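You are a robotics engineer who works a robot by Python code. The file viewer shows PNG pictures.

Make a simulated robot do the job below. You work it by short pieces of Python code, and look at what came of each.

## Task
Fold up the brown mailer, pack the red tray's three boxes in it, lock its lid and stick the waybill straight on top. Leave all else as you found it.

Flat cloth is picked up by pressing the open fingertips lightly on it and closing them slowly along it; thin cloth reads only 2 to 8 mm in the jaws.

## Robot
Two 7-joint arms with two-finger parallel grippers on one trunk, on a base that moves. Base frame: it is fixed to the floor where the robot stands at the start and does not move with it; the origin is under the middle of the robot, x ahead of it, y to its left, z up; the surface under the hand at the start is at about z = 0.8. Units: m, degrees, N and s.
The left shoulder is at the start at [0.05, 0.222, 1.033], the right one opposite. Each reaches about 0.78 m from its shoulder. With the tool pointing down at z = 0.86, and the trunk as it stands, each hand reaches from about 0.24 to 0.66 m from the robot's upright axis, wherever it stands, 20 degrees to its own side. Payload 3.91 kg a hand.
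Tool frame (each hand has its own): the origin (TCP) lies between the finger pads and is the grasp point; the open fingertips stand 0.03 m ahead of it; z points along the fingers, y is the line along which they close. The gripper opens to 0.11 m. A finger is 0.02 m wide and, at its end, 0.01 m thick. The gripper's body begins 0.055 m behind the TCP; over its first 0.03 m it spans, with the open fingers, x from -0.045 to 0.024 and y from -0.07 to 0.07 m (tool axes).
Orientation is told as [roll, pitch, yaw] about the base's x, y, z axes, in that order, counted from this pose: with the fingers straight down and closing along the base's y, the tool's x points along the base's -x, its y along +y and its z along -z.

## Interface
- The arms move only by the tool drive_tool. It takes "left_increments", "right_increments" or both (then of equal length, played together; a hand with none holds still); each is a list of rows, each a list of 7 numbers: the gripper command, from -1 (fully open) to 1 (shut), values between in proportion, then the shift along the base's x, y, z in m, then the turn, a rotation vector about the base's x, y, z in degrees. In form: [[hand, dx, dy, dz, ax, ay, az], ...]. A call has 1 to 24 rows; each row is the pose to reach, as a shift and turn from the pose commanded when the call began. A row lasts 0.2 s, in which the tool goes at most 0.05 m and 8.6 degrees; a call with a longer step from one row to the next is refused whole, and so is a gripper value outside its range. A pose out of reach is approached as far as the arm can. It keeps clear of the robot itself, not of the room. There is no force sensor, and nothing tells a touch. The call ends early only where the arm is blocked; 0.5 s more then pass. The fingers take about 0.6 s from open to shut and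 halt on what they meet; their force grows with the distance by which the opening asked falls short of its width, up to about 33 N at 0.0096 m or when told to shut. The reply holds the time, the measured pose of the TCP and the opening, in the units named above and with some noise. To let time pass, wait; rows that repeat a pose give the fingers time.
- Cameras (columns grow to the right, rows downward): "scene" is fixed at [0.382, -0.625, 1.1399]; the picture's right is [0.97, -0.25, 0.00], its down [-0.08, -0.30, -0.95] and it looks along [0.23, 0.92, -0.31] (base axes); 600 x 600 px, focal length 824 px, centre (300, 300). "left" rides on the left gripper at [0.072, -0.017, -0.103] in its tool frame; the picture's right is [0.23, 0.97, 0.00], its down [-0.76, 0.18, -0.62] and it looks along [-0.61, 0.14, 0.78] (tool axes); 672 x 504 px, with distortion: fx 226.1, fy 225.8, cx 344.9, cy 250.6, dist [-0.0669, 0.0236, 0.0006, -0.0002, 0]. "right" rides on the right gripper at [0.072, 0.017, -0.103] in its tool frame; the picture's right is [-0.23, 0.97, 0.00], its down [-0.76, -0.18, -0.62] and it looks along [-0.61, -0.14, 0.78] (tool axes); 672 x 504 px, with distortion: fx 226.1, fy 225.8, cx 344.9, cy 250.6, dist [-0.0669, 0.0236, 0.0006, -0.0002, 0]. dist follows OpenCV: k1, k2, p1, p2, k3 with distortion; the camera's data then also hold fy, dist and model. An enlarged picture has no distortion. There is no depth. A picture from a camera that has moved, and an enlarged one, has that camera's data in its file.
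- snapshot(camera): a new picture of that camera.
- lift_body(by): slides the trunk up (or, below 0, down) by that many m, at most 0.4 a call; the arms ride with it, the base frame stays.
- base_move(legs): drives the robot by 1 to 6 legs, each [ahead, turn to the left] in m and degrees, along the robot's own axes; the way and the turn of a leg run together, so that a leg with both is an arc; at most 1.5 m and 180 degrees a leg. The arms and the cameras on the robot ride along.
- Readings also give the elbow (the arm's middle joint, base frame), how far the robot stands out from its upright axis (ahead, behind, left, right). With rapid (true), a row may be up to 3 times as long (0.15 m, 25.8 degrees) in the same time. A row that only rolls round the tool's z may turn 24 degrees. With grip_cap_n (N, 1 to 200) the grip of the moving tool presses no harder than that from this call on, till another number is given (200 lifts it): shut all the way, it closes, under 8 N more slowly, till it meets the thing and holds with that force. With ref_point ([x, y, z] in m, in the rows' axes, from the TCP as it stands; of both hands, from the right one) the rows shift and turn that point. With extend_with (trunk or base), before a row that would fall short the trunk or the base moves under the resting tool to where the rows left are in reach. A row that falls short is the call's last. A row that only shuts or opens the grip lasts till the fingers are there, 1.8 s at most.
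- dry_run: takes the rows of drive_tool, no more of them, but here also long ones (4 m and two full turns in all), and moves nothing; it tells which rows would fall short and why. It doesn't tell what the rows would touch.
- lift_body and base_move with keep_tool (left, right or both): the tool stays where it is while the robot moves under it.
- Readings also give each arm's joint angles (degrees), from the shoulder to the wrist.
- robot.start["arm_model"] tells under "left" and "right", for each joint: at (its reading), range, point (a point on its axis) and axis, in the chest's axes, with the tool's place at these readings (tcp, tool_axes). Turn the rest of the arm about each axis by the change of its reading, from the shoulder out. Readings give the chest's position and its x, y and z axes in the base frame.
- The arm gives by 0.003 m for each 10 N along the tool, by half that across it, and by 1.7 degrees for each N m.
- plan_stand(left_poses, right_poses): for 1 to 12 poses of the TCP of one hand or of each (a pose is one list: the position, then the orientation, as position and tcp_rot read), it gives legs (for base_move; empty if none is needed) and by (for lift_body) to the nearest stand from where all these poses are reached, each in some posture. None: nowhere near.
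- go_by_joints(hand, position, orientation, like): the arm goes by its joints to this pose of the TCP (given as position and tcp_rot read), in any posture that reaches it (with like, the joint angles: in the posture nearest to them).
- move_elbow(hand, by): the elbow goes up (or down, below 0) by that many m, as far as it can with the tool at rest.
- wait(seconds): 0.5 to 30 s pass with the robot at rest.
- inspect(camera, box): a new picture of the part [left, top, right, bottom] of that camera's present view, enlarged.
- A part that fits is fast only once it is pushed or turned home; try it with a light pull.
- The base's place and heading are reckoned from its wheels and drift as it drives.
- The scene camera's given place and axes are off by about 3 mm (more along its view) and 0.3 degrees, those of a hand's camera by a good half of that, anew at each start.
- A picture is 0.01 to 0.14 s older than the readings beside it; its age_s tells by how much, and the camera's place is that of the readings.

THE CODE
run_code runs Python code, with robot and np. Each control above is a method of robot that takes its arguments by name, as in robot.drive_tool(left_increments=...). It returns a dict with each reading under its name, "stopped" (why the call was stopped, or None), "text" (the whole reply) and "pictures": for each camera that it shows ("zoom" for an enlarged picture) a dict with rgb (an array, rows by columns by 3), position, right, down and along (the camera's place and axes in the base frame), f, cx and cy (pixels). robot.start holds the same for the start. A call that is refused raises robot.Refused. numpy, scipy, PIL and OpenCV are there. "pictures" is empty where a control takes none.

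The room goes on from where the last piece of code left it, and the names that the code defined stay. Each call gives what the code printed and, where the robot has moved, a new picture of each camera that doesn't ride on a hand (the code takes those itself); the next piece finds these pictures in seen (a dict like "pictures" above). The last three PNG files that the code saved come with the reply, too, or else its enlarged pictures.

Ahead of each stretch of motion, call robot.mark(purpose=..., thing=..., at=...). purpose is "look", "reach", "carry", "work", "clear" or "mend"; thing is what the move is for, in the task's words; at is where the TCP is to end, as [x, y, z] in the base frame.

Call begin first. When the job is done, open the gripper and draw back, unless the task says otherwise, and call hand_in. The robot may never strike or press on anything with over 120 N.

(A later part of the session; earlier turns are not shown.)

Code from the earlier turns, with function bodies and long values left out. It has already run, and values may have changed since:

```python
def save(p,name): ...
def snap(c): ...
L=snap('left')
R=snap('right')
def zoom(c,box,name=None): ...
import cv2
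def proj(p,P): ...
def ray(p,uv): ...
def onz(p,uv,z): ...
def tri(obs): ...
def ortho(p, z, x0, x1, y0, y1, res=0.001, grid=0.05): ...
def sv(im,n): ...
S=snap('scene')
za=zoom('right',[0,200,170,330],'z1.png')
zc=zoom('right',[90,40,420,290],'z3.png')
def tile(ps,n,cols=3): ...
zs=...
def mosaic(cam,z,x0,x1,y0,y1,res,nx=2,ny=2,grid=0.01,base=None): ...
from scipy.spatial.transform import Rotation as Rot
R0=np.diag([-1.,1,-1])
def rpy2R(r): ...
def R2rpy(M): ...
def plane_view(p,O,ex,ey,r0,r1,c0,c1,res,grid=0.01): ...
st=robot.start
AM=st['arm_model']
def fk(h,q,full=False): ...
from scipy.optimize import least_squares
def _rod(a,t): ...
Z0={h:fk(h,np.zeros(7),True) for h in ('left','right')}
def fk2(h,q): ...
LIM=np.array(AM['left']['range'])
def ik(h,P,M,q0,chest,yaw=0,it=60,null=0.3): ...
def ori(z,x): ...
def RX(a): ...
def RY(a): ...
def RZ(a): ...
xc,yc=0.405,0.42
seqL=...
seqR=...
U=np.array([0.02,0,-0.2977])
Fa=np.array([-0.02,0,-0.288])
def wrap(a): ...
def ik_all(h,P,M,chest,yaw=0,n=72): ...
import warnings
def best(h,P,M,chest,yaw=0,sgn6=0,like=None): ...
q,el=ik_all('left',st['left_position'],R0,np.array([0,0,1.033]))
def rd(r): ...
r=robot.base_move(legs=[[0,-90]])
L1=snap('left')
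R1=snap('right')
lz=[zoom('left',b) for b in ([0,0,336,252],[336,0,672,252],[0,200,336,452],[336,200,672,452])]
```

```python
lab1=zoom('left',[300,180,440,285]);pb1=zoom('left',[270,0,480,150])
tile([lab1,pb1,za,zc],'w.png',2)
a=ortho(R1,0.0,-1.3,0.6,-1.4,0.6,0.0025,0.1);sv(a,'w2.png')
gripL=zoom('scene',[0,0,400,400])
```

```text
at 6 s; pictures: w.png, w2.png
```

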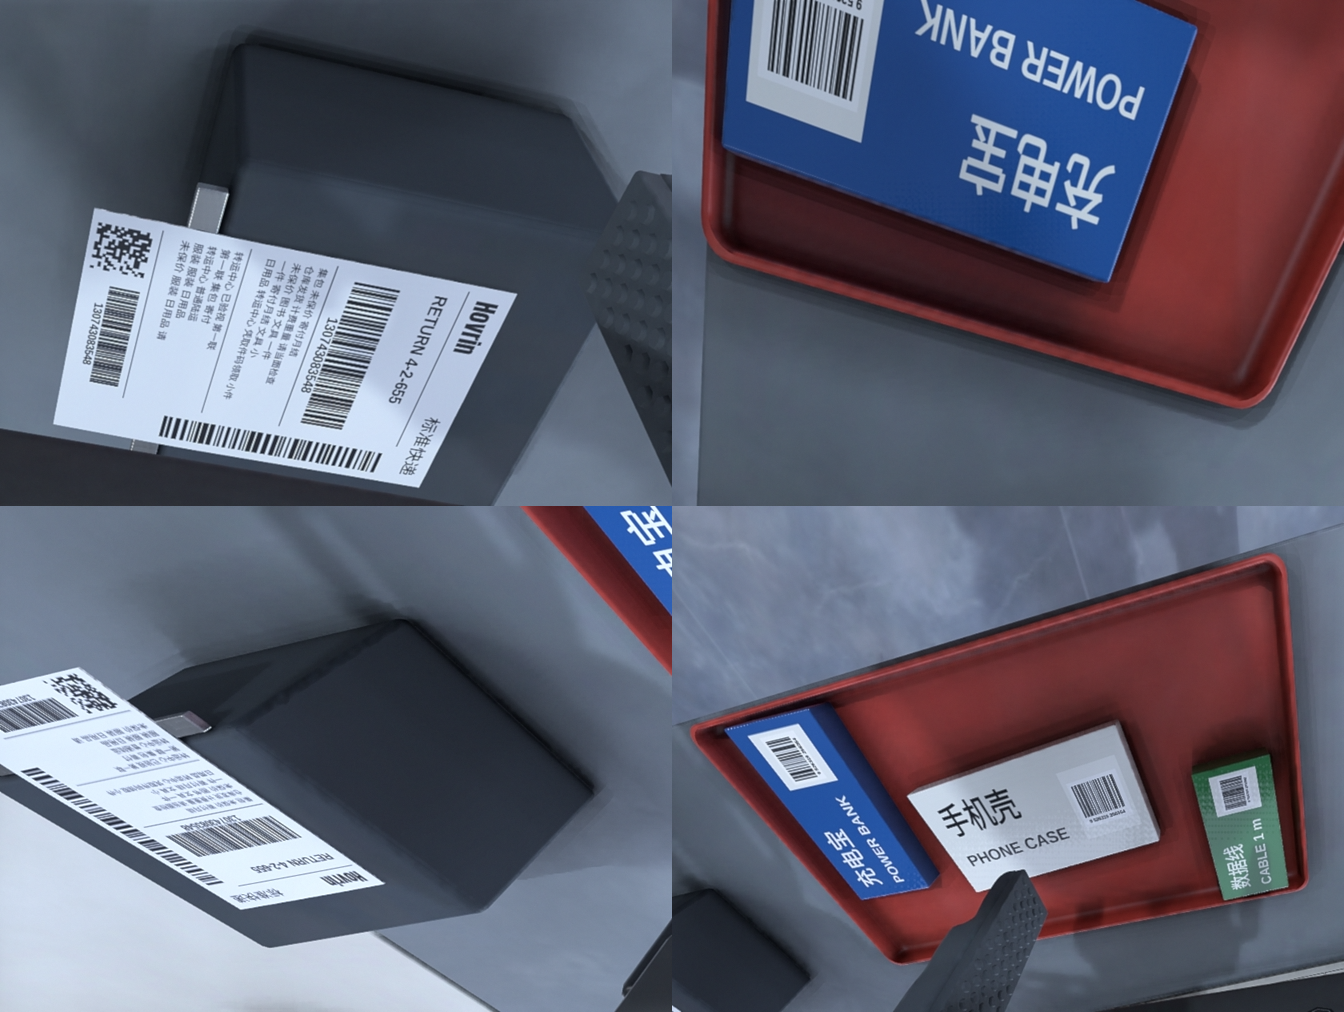

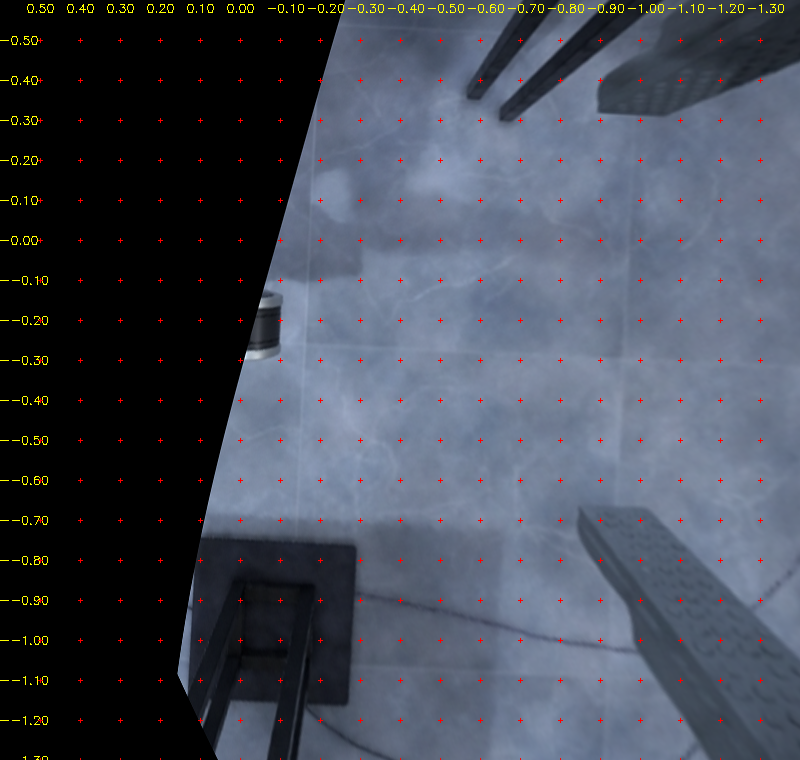

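```python
for k,o in {'lab_front_near':[(lab1,(94,208)),(za,(79,161))],'lab_back_near':[(lab1,(517,294)),(za,(385,378))],'lab_back_far':[(lab1,(419,487)),(za,(241,403))],
 'bar':[(lab1,(197,183)),(za,(191,205))],'pb_back_far':[(pb1,(436,281)),(zc,(189,393))],'pb_back_near':[(pb1,(525,28)),(zc,(257,382))],'pb_front_far':[(pb1,(50,146)),(zc,(53,223))]}.items(): print(k,*tri(o))
r=robot.base_move(legs=[[-0.41,0]]);print(r['text'])
L2=snap('left');R2=snap('right')
tz=[zoom('left',b) for b in ([200,60,480,270],[400,40,672,244],[480,150,672,400])]
tile([L2]+tz,'w.png',2)
```

```text
lab_front_near [ 0.3882 -0.4299  0.8723] [array([37.1, -4.4]), array([-40.4, -17.6])]
lab_back_near [ 0.5107 -0.446   0.8611] [array([37. ,  4.7]), array([-18. , -18.4])]
lab_back_far [ 0.508  -0.5253  0.8621] [array([36.7,  3.8]), array([-25. , -18.9])]
bar [ 0.4135 -0.4218  0.8667] [array([38.1, -2.4]), array([-34. , -18.3])]
pb_back_far [ 0.4559 -0.2784  0.8109] [array([19.8, -0.6]), array([-5.7, -7. ])]
pb_back_near [ 0.4598 -0.2189  0.8106] [array([21.5, -2.3]), array([-4.5, -6.6])]
pb_front_far [ 0.3271 -0.2695  0.8167] [array([18.5, -0.1]), array([-10.6,  -8.3])]
time: 8.3
left_position: [0.4146, 0.0508, 1.0026]
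left_tcp_rot: [0.0, 0.1, -92.6]
left_finger_gap: 0.1099
left_joint angles: [-0.1, 103.2, 8.7, 112.2, 105.5, -92.8, 23.5]
left_elbow: [0.523, 0.3201, 1.1734]
right_position: [0.0075, 0.0061, 1.067]
right_tcp_rot: [0.0, 0.0, -92.5]
right_finger_gap: 0.1098
right_joint angles: [102.4, 10.8, -75.9, 87.9, -77.9, 106.5, -99.6]
right_elbow: [-0.2599, 0.084, 1.1705]
trunk travel left (down, up): [-0.345, 0.137]
robot x, y, heading: [0.0126, 0.4138, -92.7]
stands out: [0.449, 0.293, 0.578, 0.32]
chest position: [0.015, 0.4099, 1.1032]
chest axes: [[-0.0429, -0.9991, -0.0006], [0.9991, -0.0429, 0.0], [0.0, -0.0006, 1.0]]
at 8 s; pictures: scene, w.png
```

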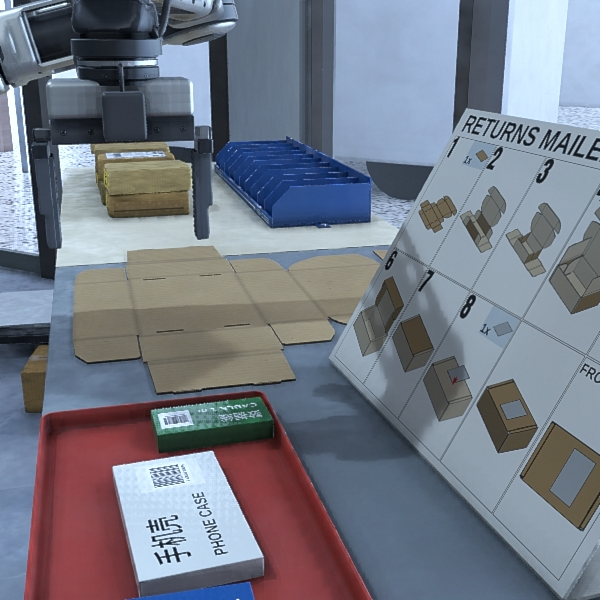

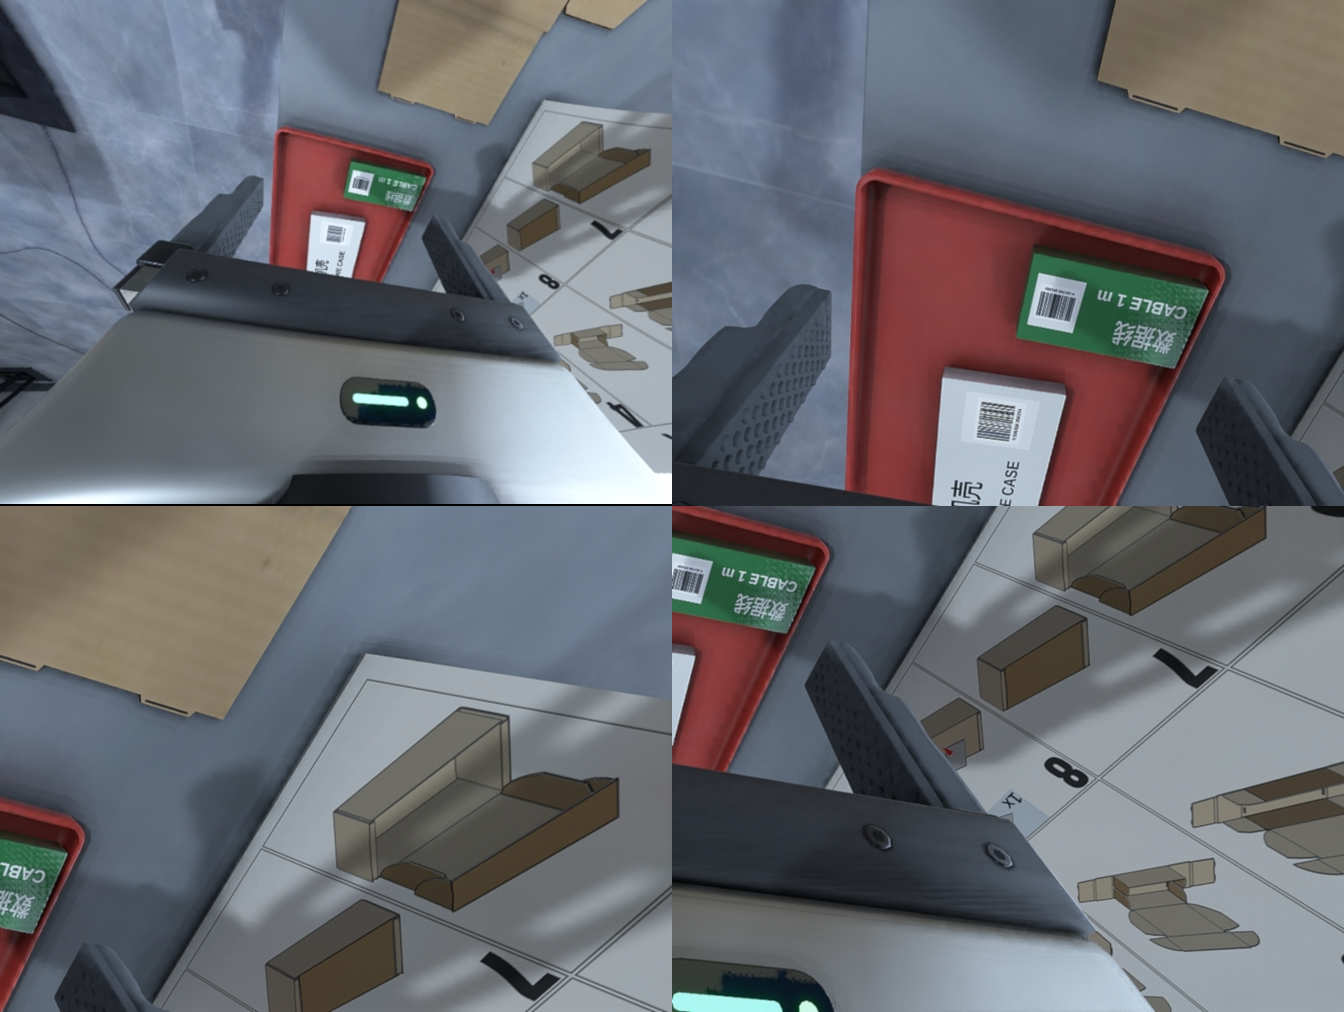

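```python
r=robot.base_move(legs=[[0,90.3]]);print(r['text'])
L3=snap('left');R3=snap('right')
tile([L3,R3],'w.png',2)
sv(mosaic('right',0.802,0.30,0.94,0.08,0.76,0.0005,3,3),'o1.png')
```

```text
time: 12.5
left_position: [0.3612, 0.82, 1.0035]
left_tcp_rot: [0.0, -0.1, -0.8]
left_finger_gap: 0.1099
left_joint angles: [-0.2, 103.3, 8.8, 112.2, 105.5, -92.6, 23.6]
left_elbow: [0.09, 0.9193, 1.1744]
right_position: [0.4181, 0.414, 1.0658]
right_tcp_rot: [0.0, 0.0, -0.7]
right_finger_gap: 0.1098
right_joint angles: [102.4, 10.8, -75.9, 87.9, -77.9, 106.5, -99.6]
right_elbow: [0.3498, 0.1463, 1.1718]
trunk travel left (down, up): [-0.345, 0.137]
robot x, y, heading: [0.0153, 0.4125, -0.7]
stands out: [0.448, 0.293, 0.577, 0.321]
chest position: [0.0151, 0.41, 1.1032]
chest axes: [[0.9999, -0.0127, -0.0001], [0.0127, 0.9999, 0.0002], [0.0001, -0.0002, 1.0]]
at 13 s; pictures: scene, w.png, o1.png
```

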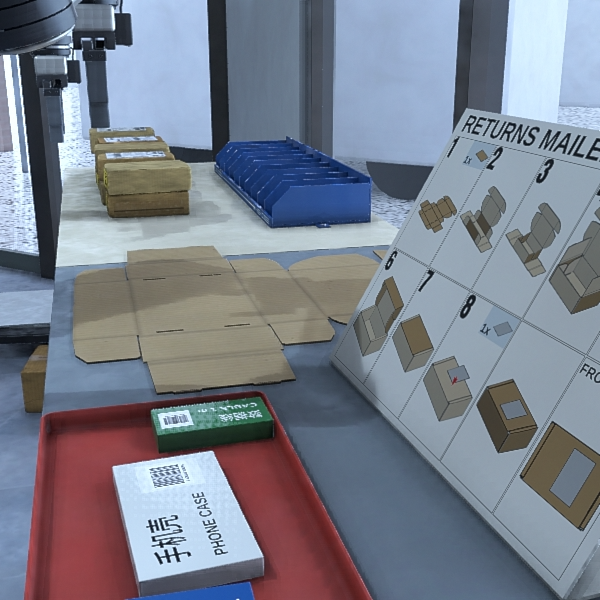

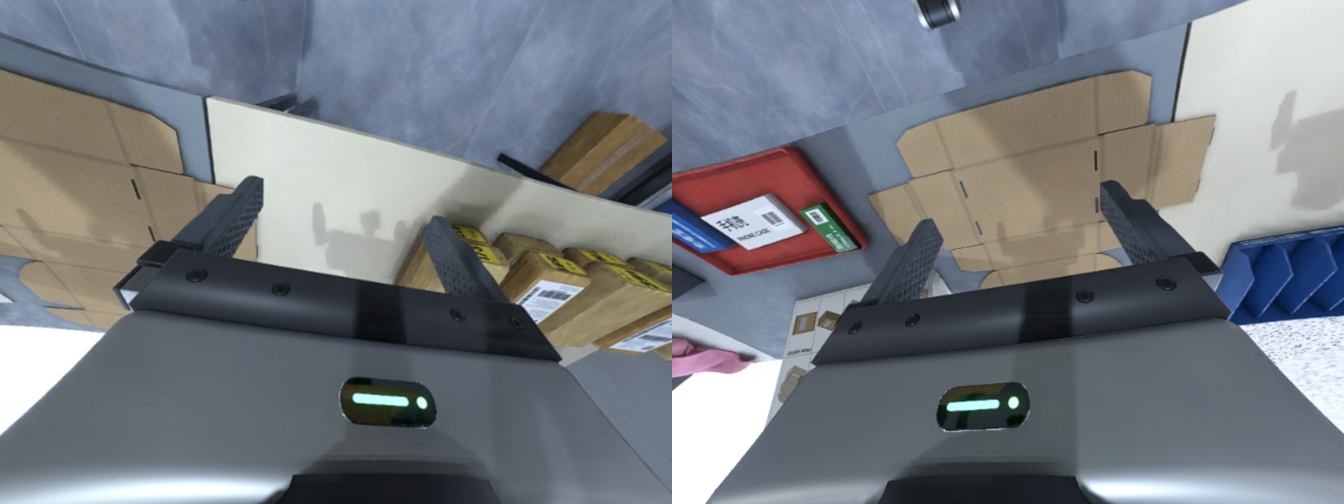

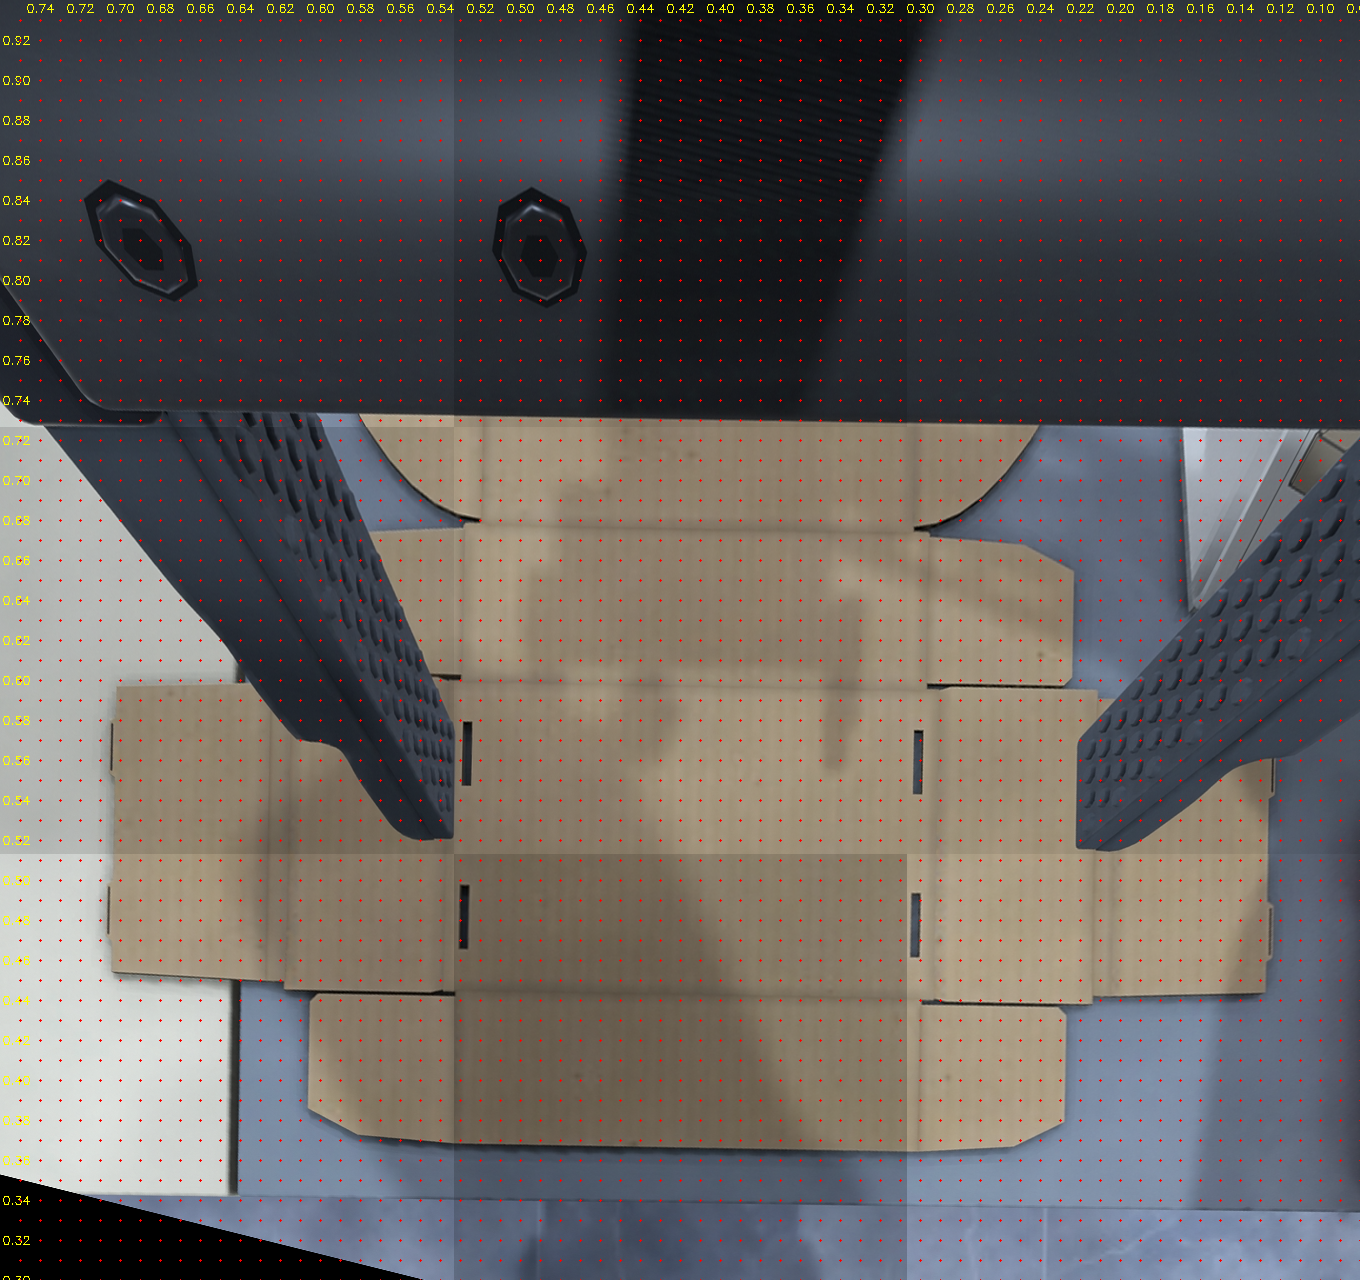

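```python
TH=0.003
def mir(poly,su=1,sv_=1): return [(su*u,sv_*v) for u,v in poly]
def make_model():
    Pn={}
    def add(n,par,pt,ax,poly): Pn[n]=dict(par=par,pt=np.array([*pt,0.]),ax=np.array([*ax,0.]),poly=np.array([(u,v,0.) for u,v in poly]))
    rect=lambda u0,u1,v0,v1:[(u0,v0),(u1,v0),(u1,v1),(u0,v1)]
    add('base',None,(0,0),(1,0),rect(-.078,.078,-.1225,.1225))
    add('front','base',(-.078,0),(0,1),rect(-.154,-.078,-.1155,.1155))
    add('back','base',(.078,0),(0,-1),rect(.078,.156,-.1155,.1155))
    add('lid','back',(.156,0),(0,-1),rect(.156,.314,-.108,.108))
    add('flap','lid',(.314,0),(0,-1),rect(.314,.393,-.119,.119))
    ear=[(.0805,.1155),(.0805,.184),(.085,.1875),(.139,.1875),(.1515,.163),(.154,.1155)]
    dust=[(.159,.108),(.163,.125),(.175,.145),(.198,.166),(.222,.18),(.287,.18),(.298,.155),(.304,.13),(.305,.108)]
    lock=[(.317,.119),(.322,.191),(.335,.19),(.355,.18),(.375,.162),(.387,.14),(.389,.119)]
    inner=[(-.0765,.212),(-.0725,.2875),(-.056,.2875),(-.055,.2905),(-.027,.2905),(-.026,.2875),(.026,.2875),(.027,.2905),(.055,.2905),(.056,.2875),(.0725,.2875),(.0765,.212)]
    for s,n in ((1,'L'),(-1,'R')):
        add('fe'+n,'front',(0,s*.1155),(s,0),mir(ear,-1,s));add('be'+n,'back',(0,s*.1155),(s,0),mir(ear,1,s))
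        add('dust'+n,'lid',(0,s*.108),(s,0),mir(dust,1,s));add('lock'+n,'flap',(0,s*.119),(s,0),mir(lock,1,s))
        add('out'+n,'base',(0,s*.1225),(s,0),mir(rect(-.0795,.0795,.1225,.2015),1,s))
        add('top'+n,'out'+n,(0,s*.2015),(s,0),mir(rect(-.0765,.0765,.2015,.212),1,s))
        add('in'+n,'top'+n,(0,s*.212),(s,0),mir(inner,1,s))
    return Pn
PN=make_model()
BX=dict(x=0.5205,y=0.414,yaw=-1.0,zt=0.799)
def frames(B):
    Fm={'base':(RZ(B['yaw'])@RY(B.get('pitch',0))@RX(B.get('roll',0)),np.array([B['x'],B['y'],B['zt']+TH/2]))}
    for n,p in PN.items():
        if p['par'] is None: continue
        Rp,tp=Fm[p['par']];Q=_rod(p['ax'],np.radians(B.get(n,0)))
        Fm[n]=(Rp@Q,tp+Rp@(p['pt']-Q@p['pt']))
    return Fm
def bp(B,n,u,v,w=0):
    Rr,t=frames(B)[n];return Rr@np.array([u,v,w])+t
def overlay(p,B,names=None,sides=(1,),col=(255,0,0),im=None):
    im=np.ascontiguousarray(p['rgb'].copy()) if im is None else im;Fm=frames(B)
    for n,q in PN.items():
        if names and n not in names: continue
        Rr,t=Fm[n]
        for s in sides:
            pl=(q['poly']+[0,0,s*TH/2])@Rr.T+t
            for a,b in zip(pl,np.roll(pl,-1,0)):
                seg=np.linspace(a,b,10)
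                d=seg-p['position'];Zc=d@p['along']
                ok=(Zc>0.02)&(np.hypot(d@p['right'],d@p['down'])<2.3*Zc)
                if ok.sum()<2: continue
                uv=proj(p,seg[ok])
                if np.abs(uv).max()<2e4: cv2.polylines(im,[np.round(uv*16).astype(np.int32)],False,col if s>0 else (0,255,255),1,cv2.LINE_AA,4)
    return im
def zoom_at(cam,base,P,half):
    uv=proj(base,P);H,W=base['rgb'].shape[:2];hy=half*H/W
    c=np.clip(uv,[half,hy],[W-half,H-hy])
    return zoom(cam,[int(c[0]-half),int(c[1]-hy),int(c[0]+half),int(c[1]+hy)])
a1=zoom_at('left',L3,bp(BX,'base',-.09,.16),56);a2=zoom_at('right',R3,bp(BX,'base',-.09,.16),56)
a3=zoom_at('left',L3,bp(BX,'base',.2,.13),56);a4=zoom_at('right',R3,bp(BX,'base',-.07,-.17),70)
tile([overlay(p,BX) for p in (a1,a2,a3,a4)],'w.png',2)
tile([a1,a2,a3,a4],'w2.png',2)
```

```text
at 13 s; pictures: w.png, w2.png
```

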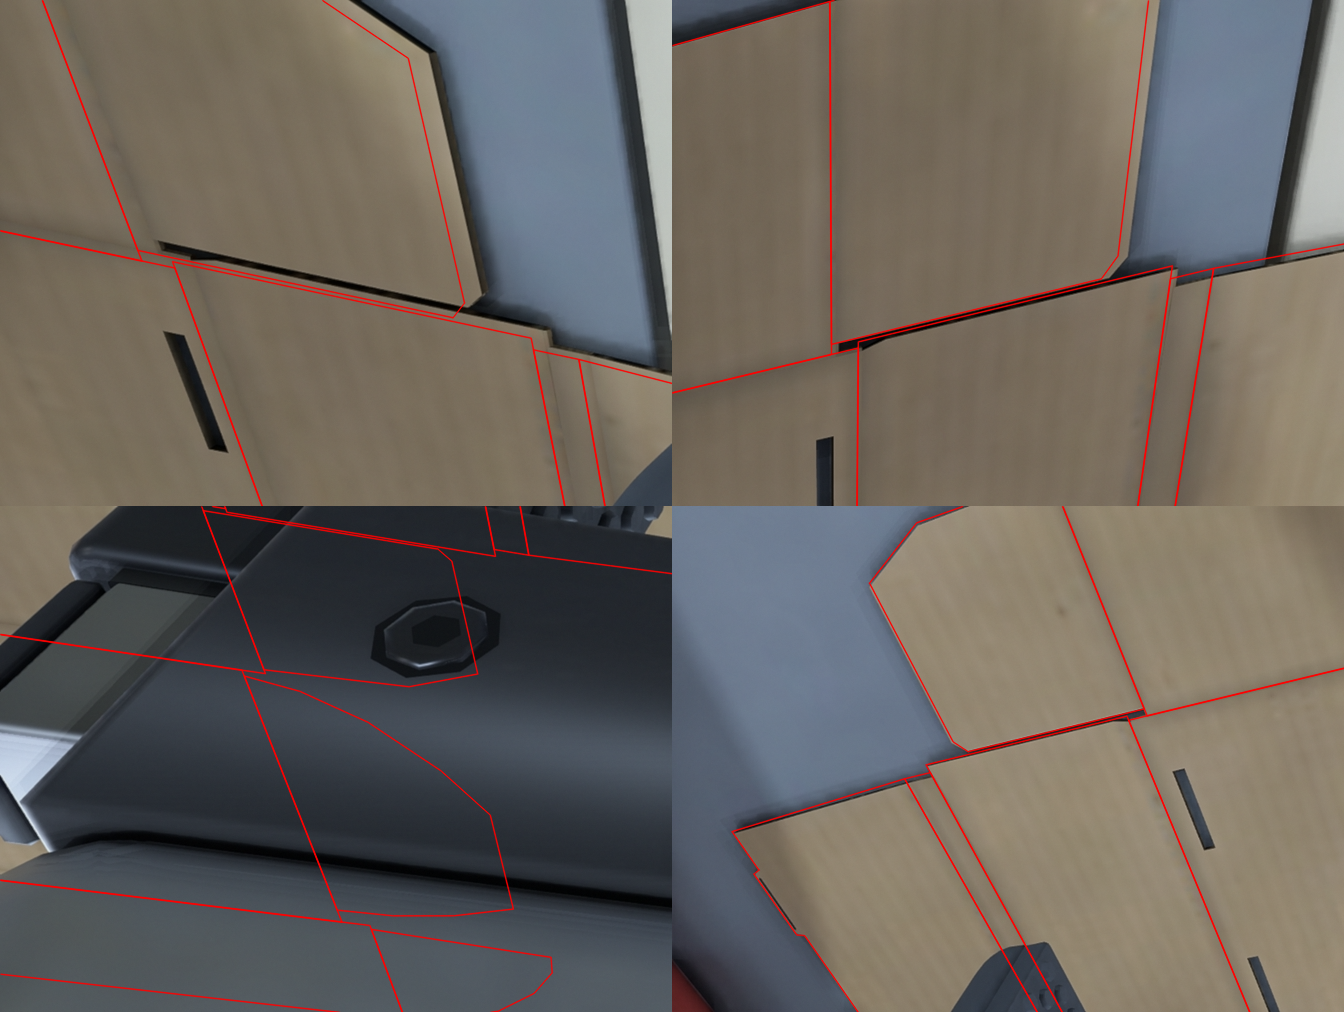

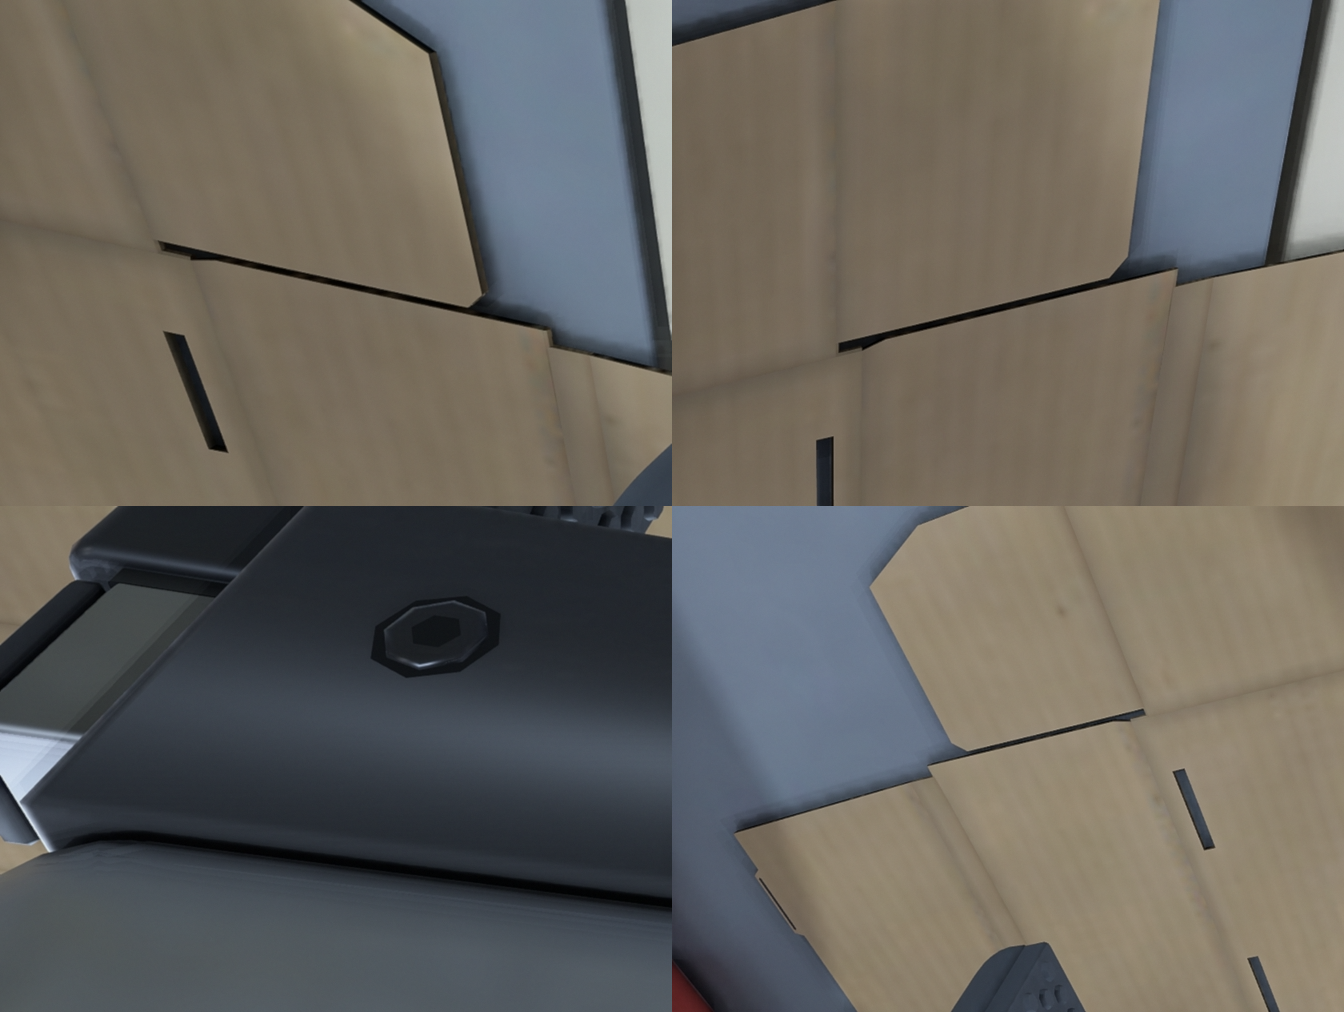

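```python
from scipy.spatial.transform import Slerp
def cam2tool(h):
    p=L if h=='left' else R;s=robot.start
    return None
# nominal mounts in the tool frame
def _mount(h):
    s=1 if h=='left' else -1
    al=np.array([-0.6082,0.1421*s,0.7810]);ri=np.array([0.2278*s,0.9737,0]);dn=np.cross(al,ri)
    C=np.stack([ri,dn,al],1);u,_,vt=np.linalg.svd(C)
    return np.array([0.072,-0.017*s,-0.103]),u@vt
def meas(h,n=8):
    Ps=[];Ms=[];o,C=_mount(h)
    for i in range(n):
        p=snap(h);M=np.stack([p['right'],p['down'],p['along']],1)@C.T
        Ps.append(p['position']-M@o);Ms.append(M)
    return np.mean(Ps,0),Rot.from_matrix(np.array(Ms)).mean().as_matrix(),np.std(Ps,0)
for h in ('left','right'):
    P,M,sd=meas(h,12);print(h,P,R2rpy(M),sd)
rr=[robot.dry_run(right_increments=[[-1,0,0,-0.01,0,0,0]]) for i in range(1)];print(rr[0])
```

```text
left [0.3595 0.8194 1.0033] [ 0.0042  0.0929 -0.7265] [0. 0. 0.]
right [0.4164 0.4132 1.07  ] [-0.0407  0.1032 -0.7843] [0. 0. 0.]
{'stopped': None, 'text': 'every row is in reach', 'every row is in reach': '', 'pictures': {}}
at 13 s; pictures: scene
```

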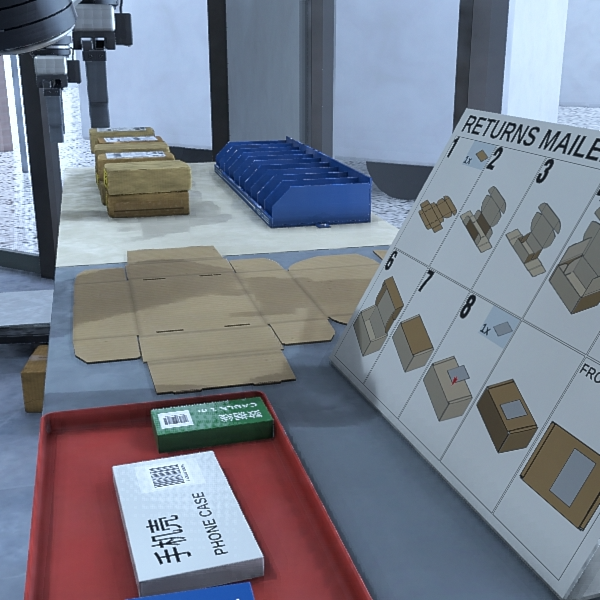

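```python
for p in (L,L1,L2,L3,R,R1,R2,R3): print(p['position'],p['along'],p['right'])
print(robot.snapshot(camera='right')['text'])
print(robot.snapshot(camera='right')['taken'])
print(r['pictures'].keys())
for h in ('left','right'):
    P,M=fk(h,r[h+'_joint angles']);A=np.array(r['chest axes']).T
    print(h,A@P+r['chest position'],r[h+'_position'])
```

```text
[0.2684 0.3974 1.0369] [ 0.608   0.1416 -0.7813] [-0.2278  0.9738 -0.0008]
[ 0.3829 -0.2867  1.1054] [ 0.1145 -0.6134 -0.7814] [0.9831 0.183  0.0003]
[0.3994 0.1243 1.1063] [ 0.116  -0.613  -0.7815] [0.9826 0.1855 0.0003]
[0.2875 0.8033 1.1064] [ 0.6086  0.1345 -0.782 ] [-0.2154  0.9766  0.0004]
[0.3295 0.0254 1.1024] [ 0.6084 -0.1427 -0.7806] [ 0.228   0.9736 -0.0002]
[ 0.0106 -0.3313  1.1712] [-0.1665 -0.5992 -0.7831] [ 0.963  -0.2693  0.0012]
[0.0257 0.0776 1.1718] [-0.168  -0.6002 -0.782 ] [ 0.9629 -0.2696  0.0001]
[0.3448 0.4313 1.1731] [ 0.6048 -0.1511 -0.782 ] [ 0.241   0.9705 -0.001 ]
taken

dict_keys([])
left [0.3618 0.8192 1.0037] [0.3612, 0.82, 1.0035]
right [0.4183 0.4139 1.0674] [0.4181, 0.414, 1.0658]
at 13 s; pictures: none, as the robot has not moved
```

```python
CH=np.array([0.015,0.41,1.1031]);CY=-0.73
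CMD={h:[CH+RZ(CY)@np.array(AM[h]['tcp']),RZ(CY)@R0,0.11] for h in ('left','right')}
LAST={'r':r}
def g2c(g): return float(np.clip(1-2*g/0.11,-1,1))
def ang(A,B): return np.degrees(Rot.from_matrix(A@B.T).magnitude())
def incs(h,poses,c=None):
    P0,M0,_=c or CMD[h]
    return [[g2c(g),*map(float,np.asarray(P)-P0),*map(float,np.degrees(Rot.from_matrix(M@M0.T).as_rotvec()))] for P,M,g in poses]
def lerp(a,b,t):
    return (np.asarray(a[0])*(1-t)+np.asarray(b[0])*t,Rot.from_rotvec(t*Rot.from_matrix(b[1]@a[1].T).as_rotvec()).as_matrix()@a[1],a[2]*(1-t)+b[2]*t)
def path(start,keys,v=0.04,w=7.5,n=None,gv=0.03):
    ks=[tuple(CMD[start]) if isinstance(start,str) else start]+list(keys)
    c=np.array([max(np.linalg.norm(np.asarray(b[0])-a[0])/v,ang(a[1],b[1])/w,abs(a[2]-b[2])/gv,1e-6) for a,b in zip(ks,ks[1:])])
    s=np.r_[0,np.cumsum(c)];N=max(int(np.ceil(s[-1]-1e-9)),1,n or 1);out=[]
    for t in np.linspace(0,s[-1],N+1)[1:]:
        i=min(np.searchsorted(s,t)-1,len(c)-1);out.append(lerp(ks[i],ks[i+1],min(1,(t-s[i])/c[i])))
    return out
def report(r):
    print('t',r.get('time'),'stopped:',r['stopped'])
    for h in ('left','right'):
        P=np.array(r[h+'_position']);M=rpy2R(r[h+'_tcp_rot'])
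        print(' ',h,P,r[h+'_tcp_rot'],'gap',r[h+'_finger_gap'],'dP mm',((P-CMD[h][0])*1000).round(1),'dR',np.degrees(Rot.from_matrix(M@CMD[h][1].T).as_rotvec()).round(1),'q',np.round(r[h+'_joint angles']).astype(int))
    print('  chest',r['chest position'])
def go(left=None,right=None,quiet=False,**kw):
    tr={h:list(t) for h,t in (('left',left),('right',right)) if t}
    N=max(len(t) for t in tr.values())
    for t in tr.values(): t+= [t[-1]]*(N-len(t))
    nch=int(np.ceil(N/24));edges=np.linspace(0,N,nch+1).round().astype(int)
    for a,b in zip(edges,edges[1:]):
        r=robot.drive_tool(**{h+'_increments':incs(h,t[a:b]) for h,t in tr.items()},**kw);LAST['r']=r
        for h,t in tr.items(): CMD[h]=[np.array(t[b-1][0],float),t[b-1][1].copy(),t[b-1][2]]
        extra=[l for l in r['text'].split('\n') if l.split(':')[0] not in robot.start]
        if extra: print('NOTE',extra)
        if r['stopped']: print('STOPPED in rows',a,b,r['stopped']);break
    if not quiet: report(r)
    return r
def dry(left=None,right=None):
    tr={h:list(t) for h,t in (('left',left),('right',right)) if t}
    N=max(len(t) for t in tr.values())
    for t in tr.values(): t+= [t[-1]]*(N-len(t))
    idx=np.unique(np.linspace(0,N-1,min(N,24)).round().astype(int))
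    print('dry',N,robot.dry_run(**{h+'_increments':incs(h,[t[i] for i in idx]) for h,t in tr.items()})['text'])
def W(u,v,w,B=None):
    B=B or BX;return np.array([B['x'],B['y'],B['zt']])+RZ(B['yaw'])@np.array([u,v,w])
def O(M,B=None): return RZ((B or BX)['yaw'])@M
def at(pt_tool,P,M,g): return (np.asarray(P)-M@np.asarray(pt_tool,float),M,g)
TIP=0.031
Mh=O(RY(-40)@R0);ph=[0.0100,0,TIP-0.0005]
hold_up=at(ph,W(-0.02,-0.06,0.035),Mh,0.05);hold=at(ph,W(-0.02,-0.06,0.003-0.003),Mh,0.05)
B2=dict(BX);B2['x']-=0.135;B2['y']+=0.0023
hold2=at(ph,W(-0.02,-0.06,0,B2),Mh,0.05)
Lpre=at([0,0.055,TIP],W(0.237,0.19,0.06,B2),O(R0),0.11)
pr=path('right',[hold_up,hold,hold2]);pl=path('left',[Lpre],n=len(pr))
dry(right=pr);dry(left=pl);dry(pl,pr)
print(Lpre[0],best('left',Lpre[0],Lpre[1],CH,CY,-1))
for nm,p in (('parcel',onz(L3,(397,282),0.8)),('parcel2',onz(L3,(440,222),0.8)),('rack',onz(R3,(558,242),0.8)),('rack2',onz(S,(270,228),0.8)),('parcelS',onz(S,(108,217),0.8)),('parcelS',onz(S,(189,214),0.8))): print(nm,p)
```

```text
dry 10 every row is in reach
dry 10 left hand would fall short: row 8, 9, 10 (row 8: joint 1, 2 at its end (1 is at the shoulder); short by 0.041 m and 0.0 degrees; another posture of the arm reaches the last pose; with extend_with the robot looks for a place from which the rows are in reach)
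dry 10 left hand would fall short: row 8, 9, 10 (row 8: joint 1, 2 at its end (1 is at the shoulder); short by 0.041 m and 0.0 degrees; another posture of the arm reaches the last pose; with extend_with the robot looks for a place from which the rows are in reach)
[0.6248 0.5471 0.89  ] (array([  91.,   12., -100.,   40.,   98.,  -85.,   28.]), 30, array([0.36, 0.67, 1.1 ]))
parcel [0.5809 0.9727 0.8   ]
parcel2 [0.4364 0.9914 0.8   ]
rack [0.7195 0.8065 0.8   ]
rack2 [0.6891 0.803  0.8   ]
parcelS [0.4077 0.9702 0.8   ]
parcelS [0.5616 0.9591 0.8   ]
at 13 s; pictures: scene
```

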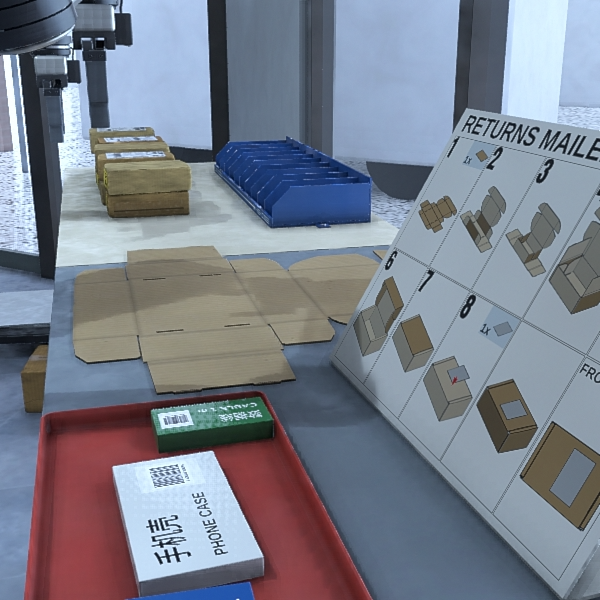

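```python
robot.mark(purpose='reach',thing='brown mailer',at=hold[0].tolist())
hold_up=at(ph,W(-0.02,-0.06,0.02),Mh,0.05)
r=go(right=path('right',[hold_up]))
R4=snap('right');print(R4['position'])
b1=zoom('right',[200,60,460,260]);b2=zoom('scene',[100,180,300,380])
tile([overlay(R4,BX),b1,b2],'w.png',2)
```

```text
NOTE ["right joints allow a turn about the tool's z of: [280.0, -120.0]"]
t 14.3 stopped: None
  left [0.361  0.8203 1.0035] [0.0, -0.1, -0.8] gap 0.1099 dP mm [-0.4  0.7  0.5] dR [-0.  -0.1 -0.1] q [  0 103   8 112 105 -92  24]
  right [0.4877 0.3537 0.8481] [0.1, -39.8, -0.9] gap 0.0499 dP mm [ 0.2 -0.9 -0.7] dR [0.1 0.2 0.2] q [  85   24 -107  111 -142   77  -80]
  chest [0.0144, 0.4106, 1.1055]
[0.3651 0.3732 0.882 ]
at 14 s; pictures: scene, w.png
```

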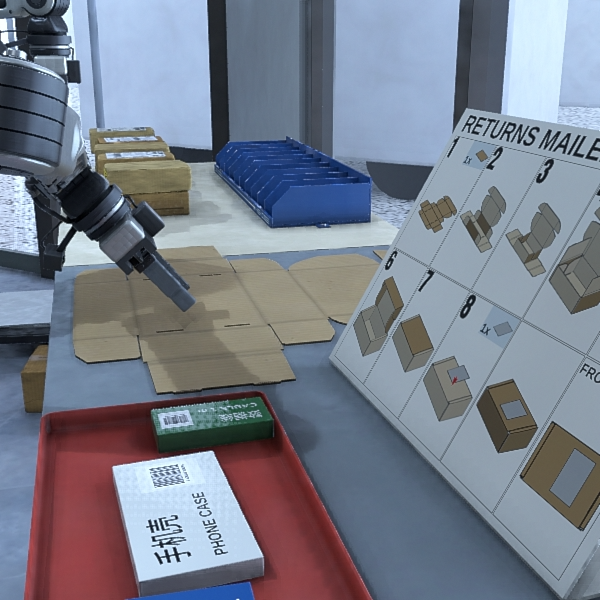

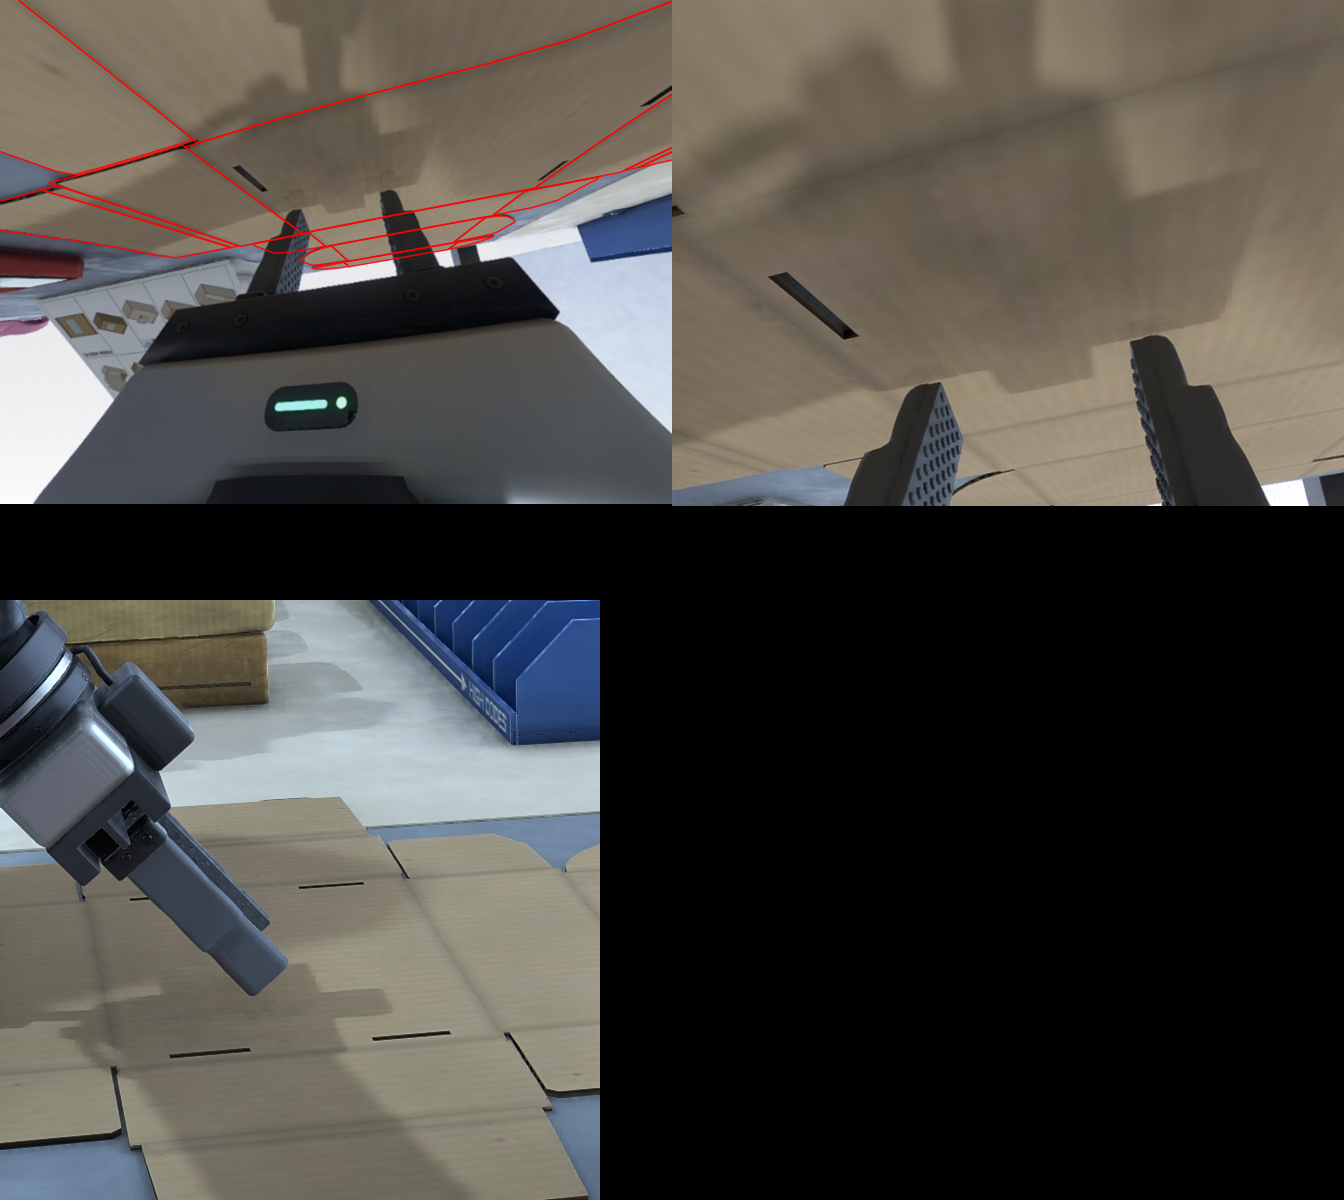

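```python
robot.mark(purpose='work',thing='brown mailer',at=hold2[0].tolist())
p1=path('right',[hold],v=0.012);p2=path(hold,[hold2],v=0.025)
r=go(right=p1+p2)
R5=snap('right');L5=snap('left');print(R5['position'])
b1=zoom('right',[200,60,460,260]);b2=zoom('scene',[0,180,300,480])
tile([overlay(R5,B2),overlay(L5,B2),b1,b2],'w.png',2)
```

```text
NOTE ["right joints allow a turn about the tool's z of: [250.0, -160.0]"]
t 16.4 stopped: None
  left [0.3609 0.8204 1.0036] [0.0, -0.1, -0.8] gap 0.1099 dP mm [-0.5  0.8  0.6] dR [-0.  -0.1 -0.1] q [  0 103   9 112 106 -93  24]
  right [0.3554 0.3564 0.8326] [0.2, -40.7, -0.8] gap 0.0499 dP mm [ 2.9 -0.5  3.8] dR [ 0.1 -0.7  0.3] q [  81   20 -114  133 -151   98  -60]
  chest [0.0144, 0.4103, 1.1043]
[0.2316 0.3731 0.8645]
at 16 s; pictures: scene, w.png
```

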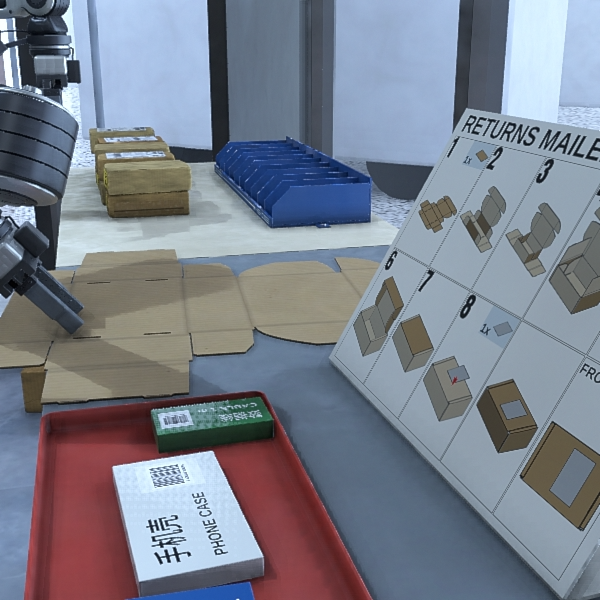

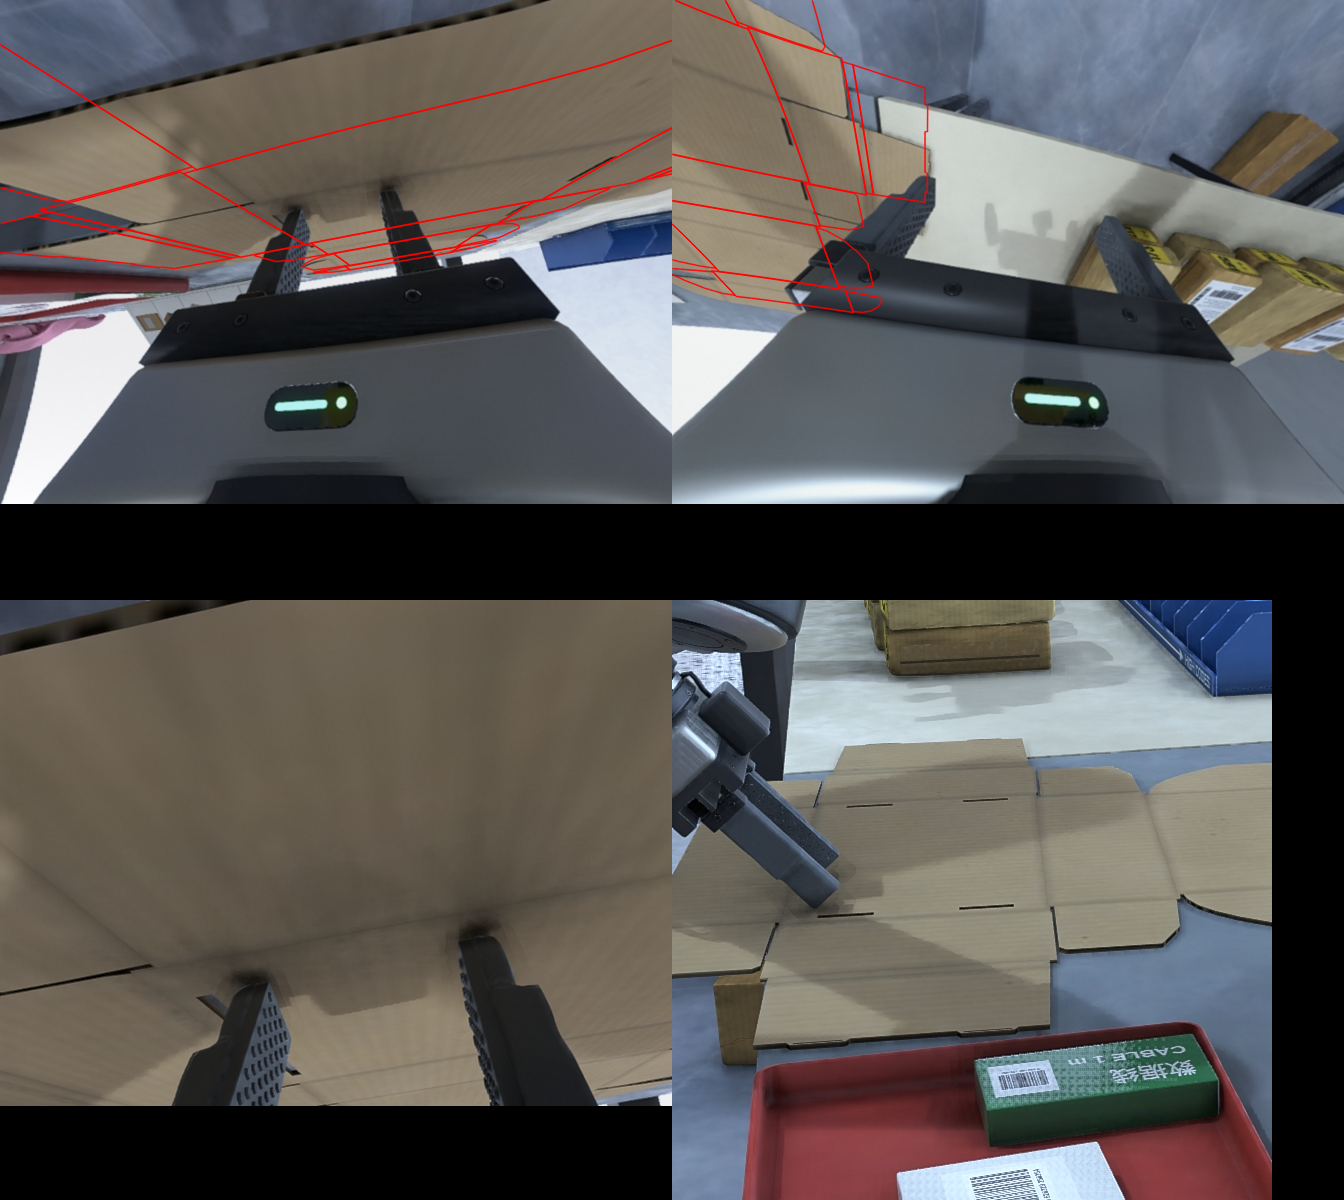

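```python
SC0={k:S[k].copy() for k in ('position','right','down','along')}
def apply_cal(p,x):
    Q=Rot.from_rotvec(np.radians(x[3:6])).as_matrix();q=dict(p)
    q['position']=SC0['position']+x[:3]
    for k in ('right','down','along'): q[k]=Q@SC0[k]
    return q
obs=[(zs[0],(135,373),(-.139,-.1875)),(zs[0],(63,330),(-.1515,-.163)),(zs[0],(47,246),(-.154,-.1155)),(zs[0],(431,213),(-.0805,-.1155)),
(zs[1],(131,496),(-.0725,-.2875)),(zs[1],(50,312),(-.0795,-.2015)),(zs[2],(486,411),(.0725,-.2875)),(zs[2],(414,233),(.0795,-.2015)),(zs[2],(327,86),(.0805,-.1155)),
(zs[3],(367,419),(.139,-.1875)),(zs[3],(391,368),(.1515,-.163)),(zs[5],(261,213),(.0725,.2875)),(zs[5],(336,291),(.0795,.2015)),(zs[4],(436,212),(.322,.191)),(zs[4],(337,232),(.287,.18))]
def res(x):
    e=[(proj(apply_cal(p,x),W(u,v,0.003))-uv)/3 for p,uv,(u,v) in obs]
    return np.r_[np.ravel(e),x[2]/0.003,x[3]/0.3,x[4]/0.3,(x[0]-0.005)/0.02,x[1]/0.01]
s=least_squares(res,np.zeros(6),loss='soft_l1');SCX=s.x;print(SCX,(res(SCX)[:30]*3).round(0).reshape(-1,2).tolist())
def sc(box=None):
    return apply_cal(zoom('scene',box) if box else snap('scene'),SCX)
c1=sc([0,310,110,420]);c2=sc([150,300,260,410]);c3=sc([60,220,200,320]);c4=sc([230,230,400,360])
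tile([c1,c2,c3,c4],'w.png',2)
```

```text
[ 0.0002 -0.0139  0.0071 -0.001   0.0426 -1.0585] [[-2.0, 1.0], [-1.0, 1.0], [3.0, -2.0], [1.0, -2.0], [-2.0, 2.0], [-1.0, -1.0], [5.0, -0.0], [3.0, -2.0], [-2.0, -3.0], [-1.0, -1.0], [1.0, 2.0], [1.0, 2.0], [1.0, 0.0], [1.0, 1.0], [-9.0, -1.0]]
at 16 s; pictures: w.png
```

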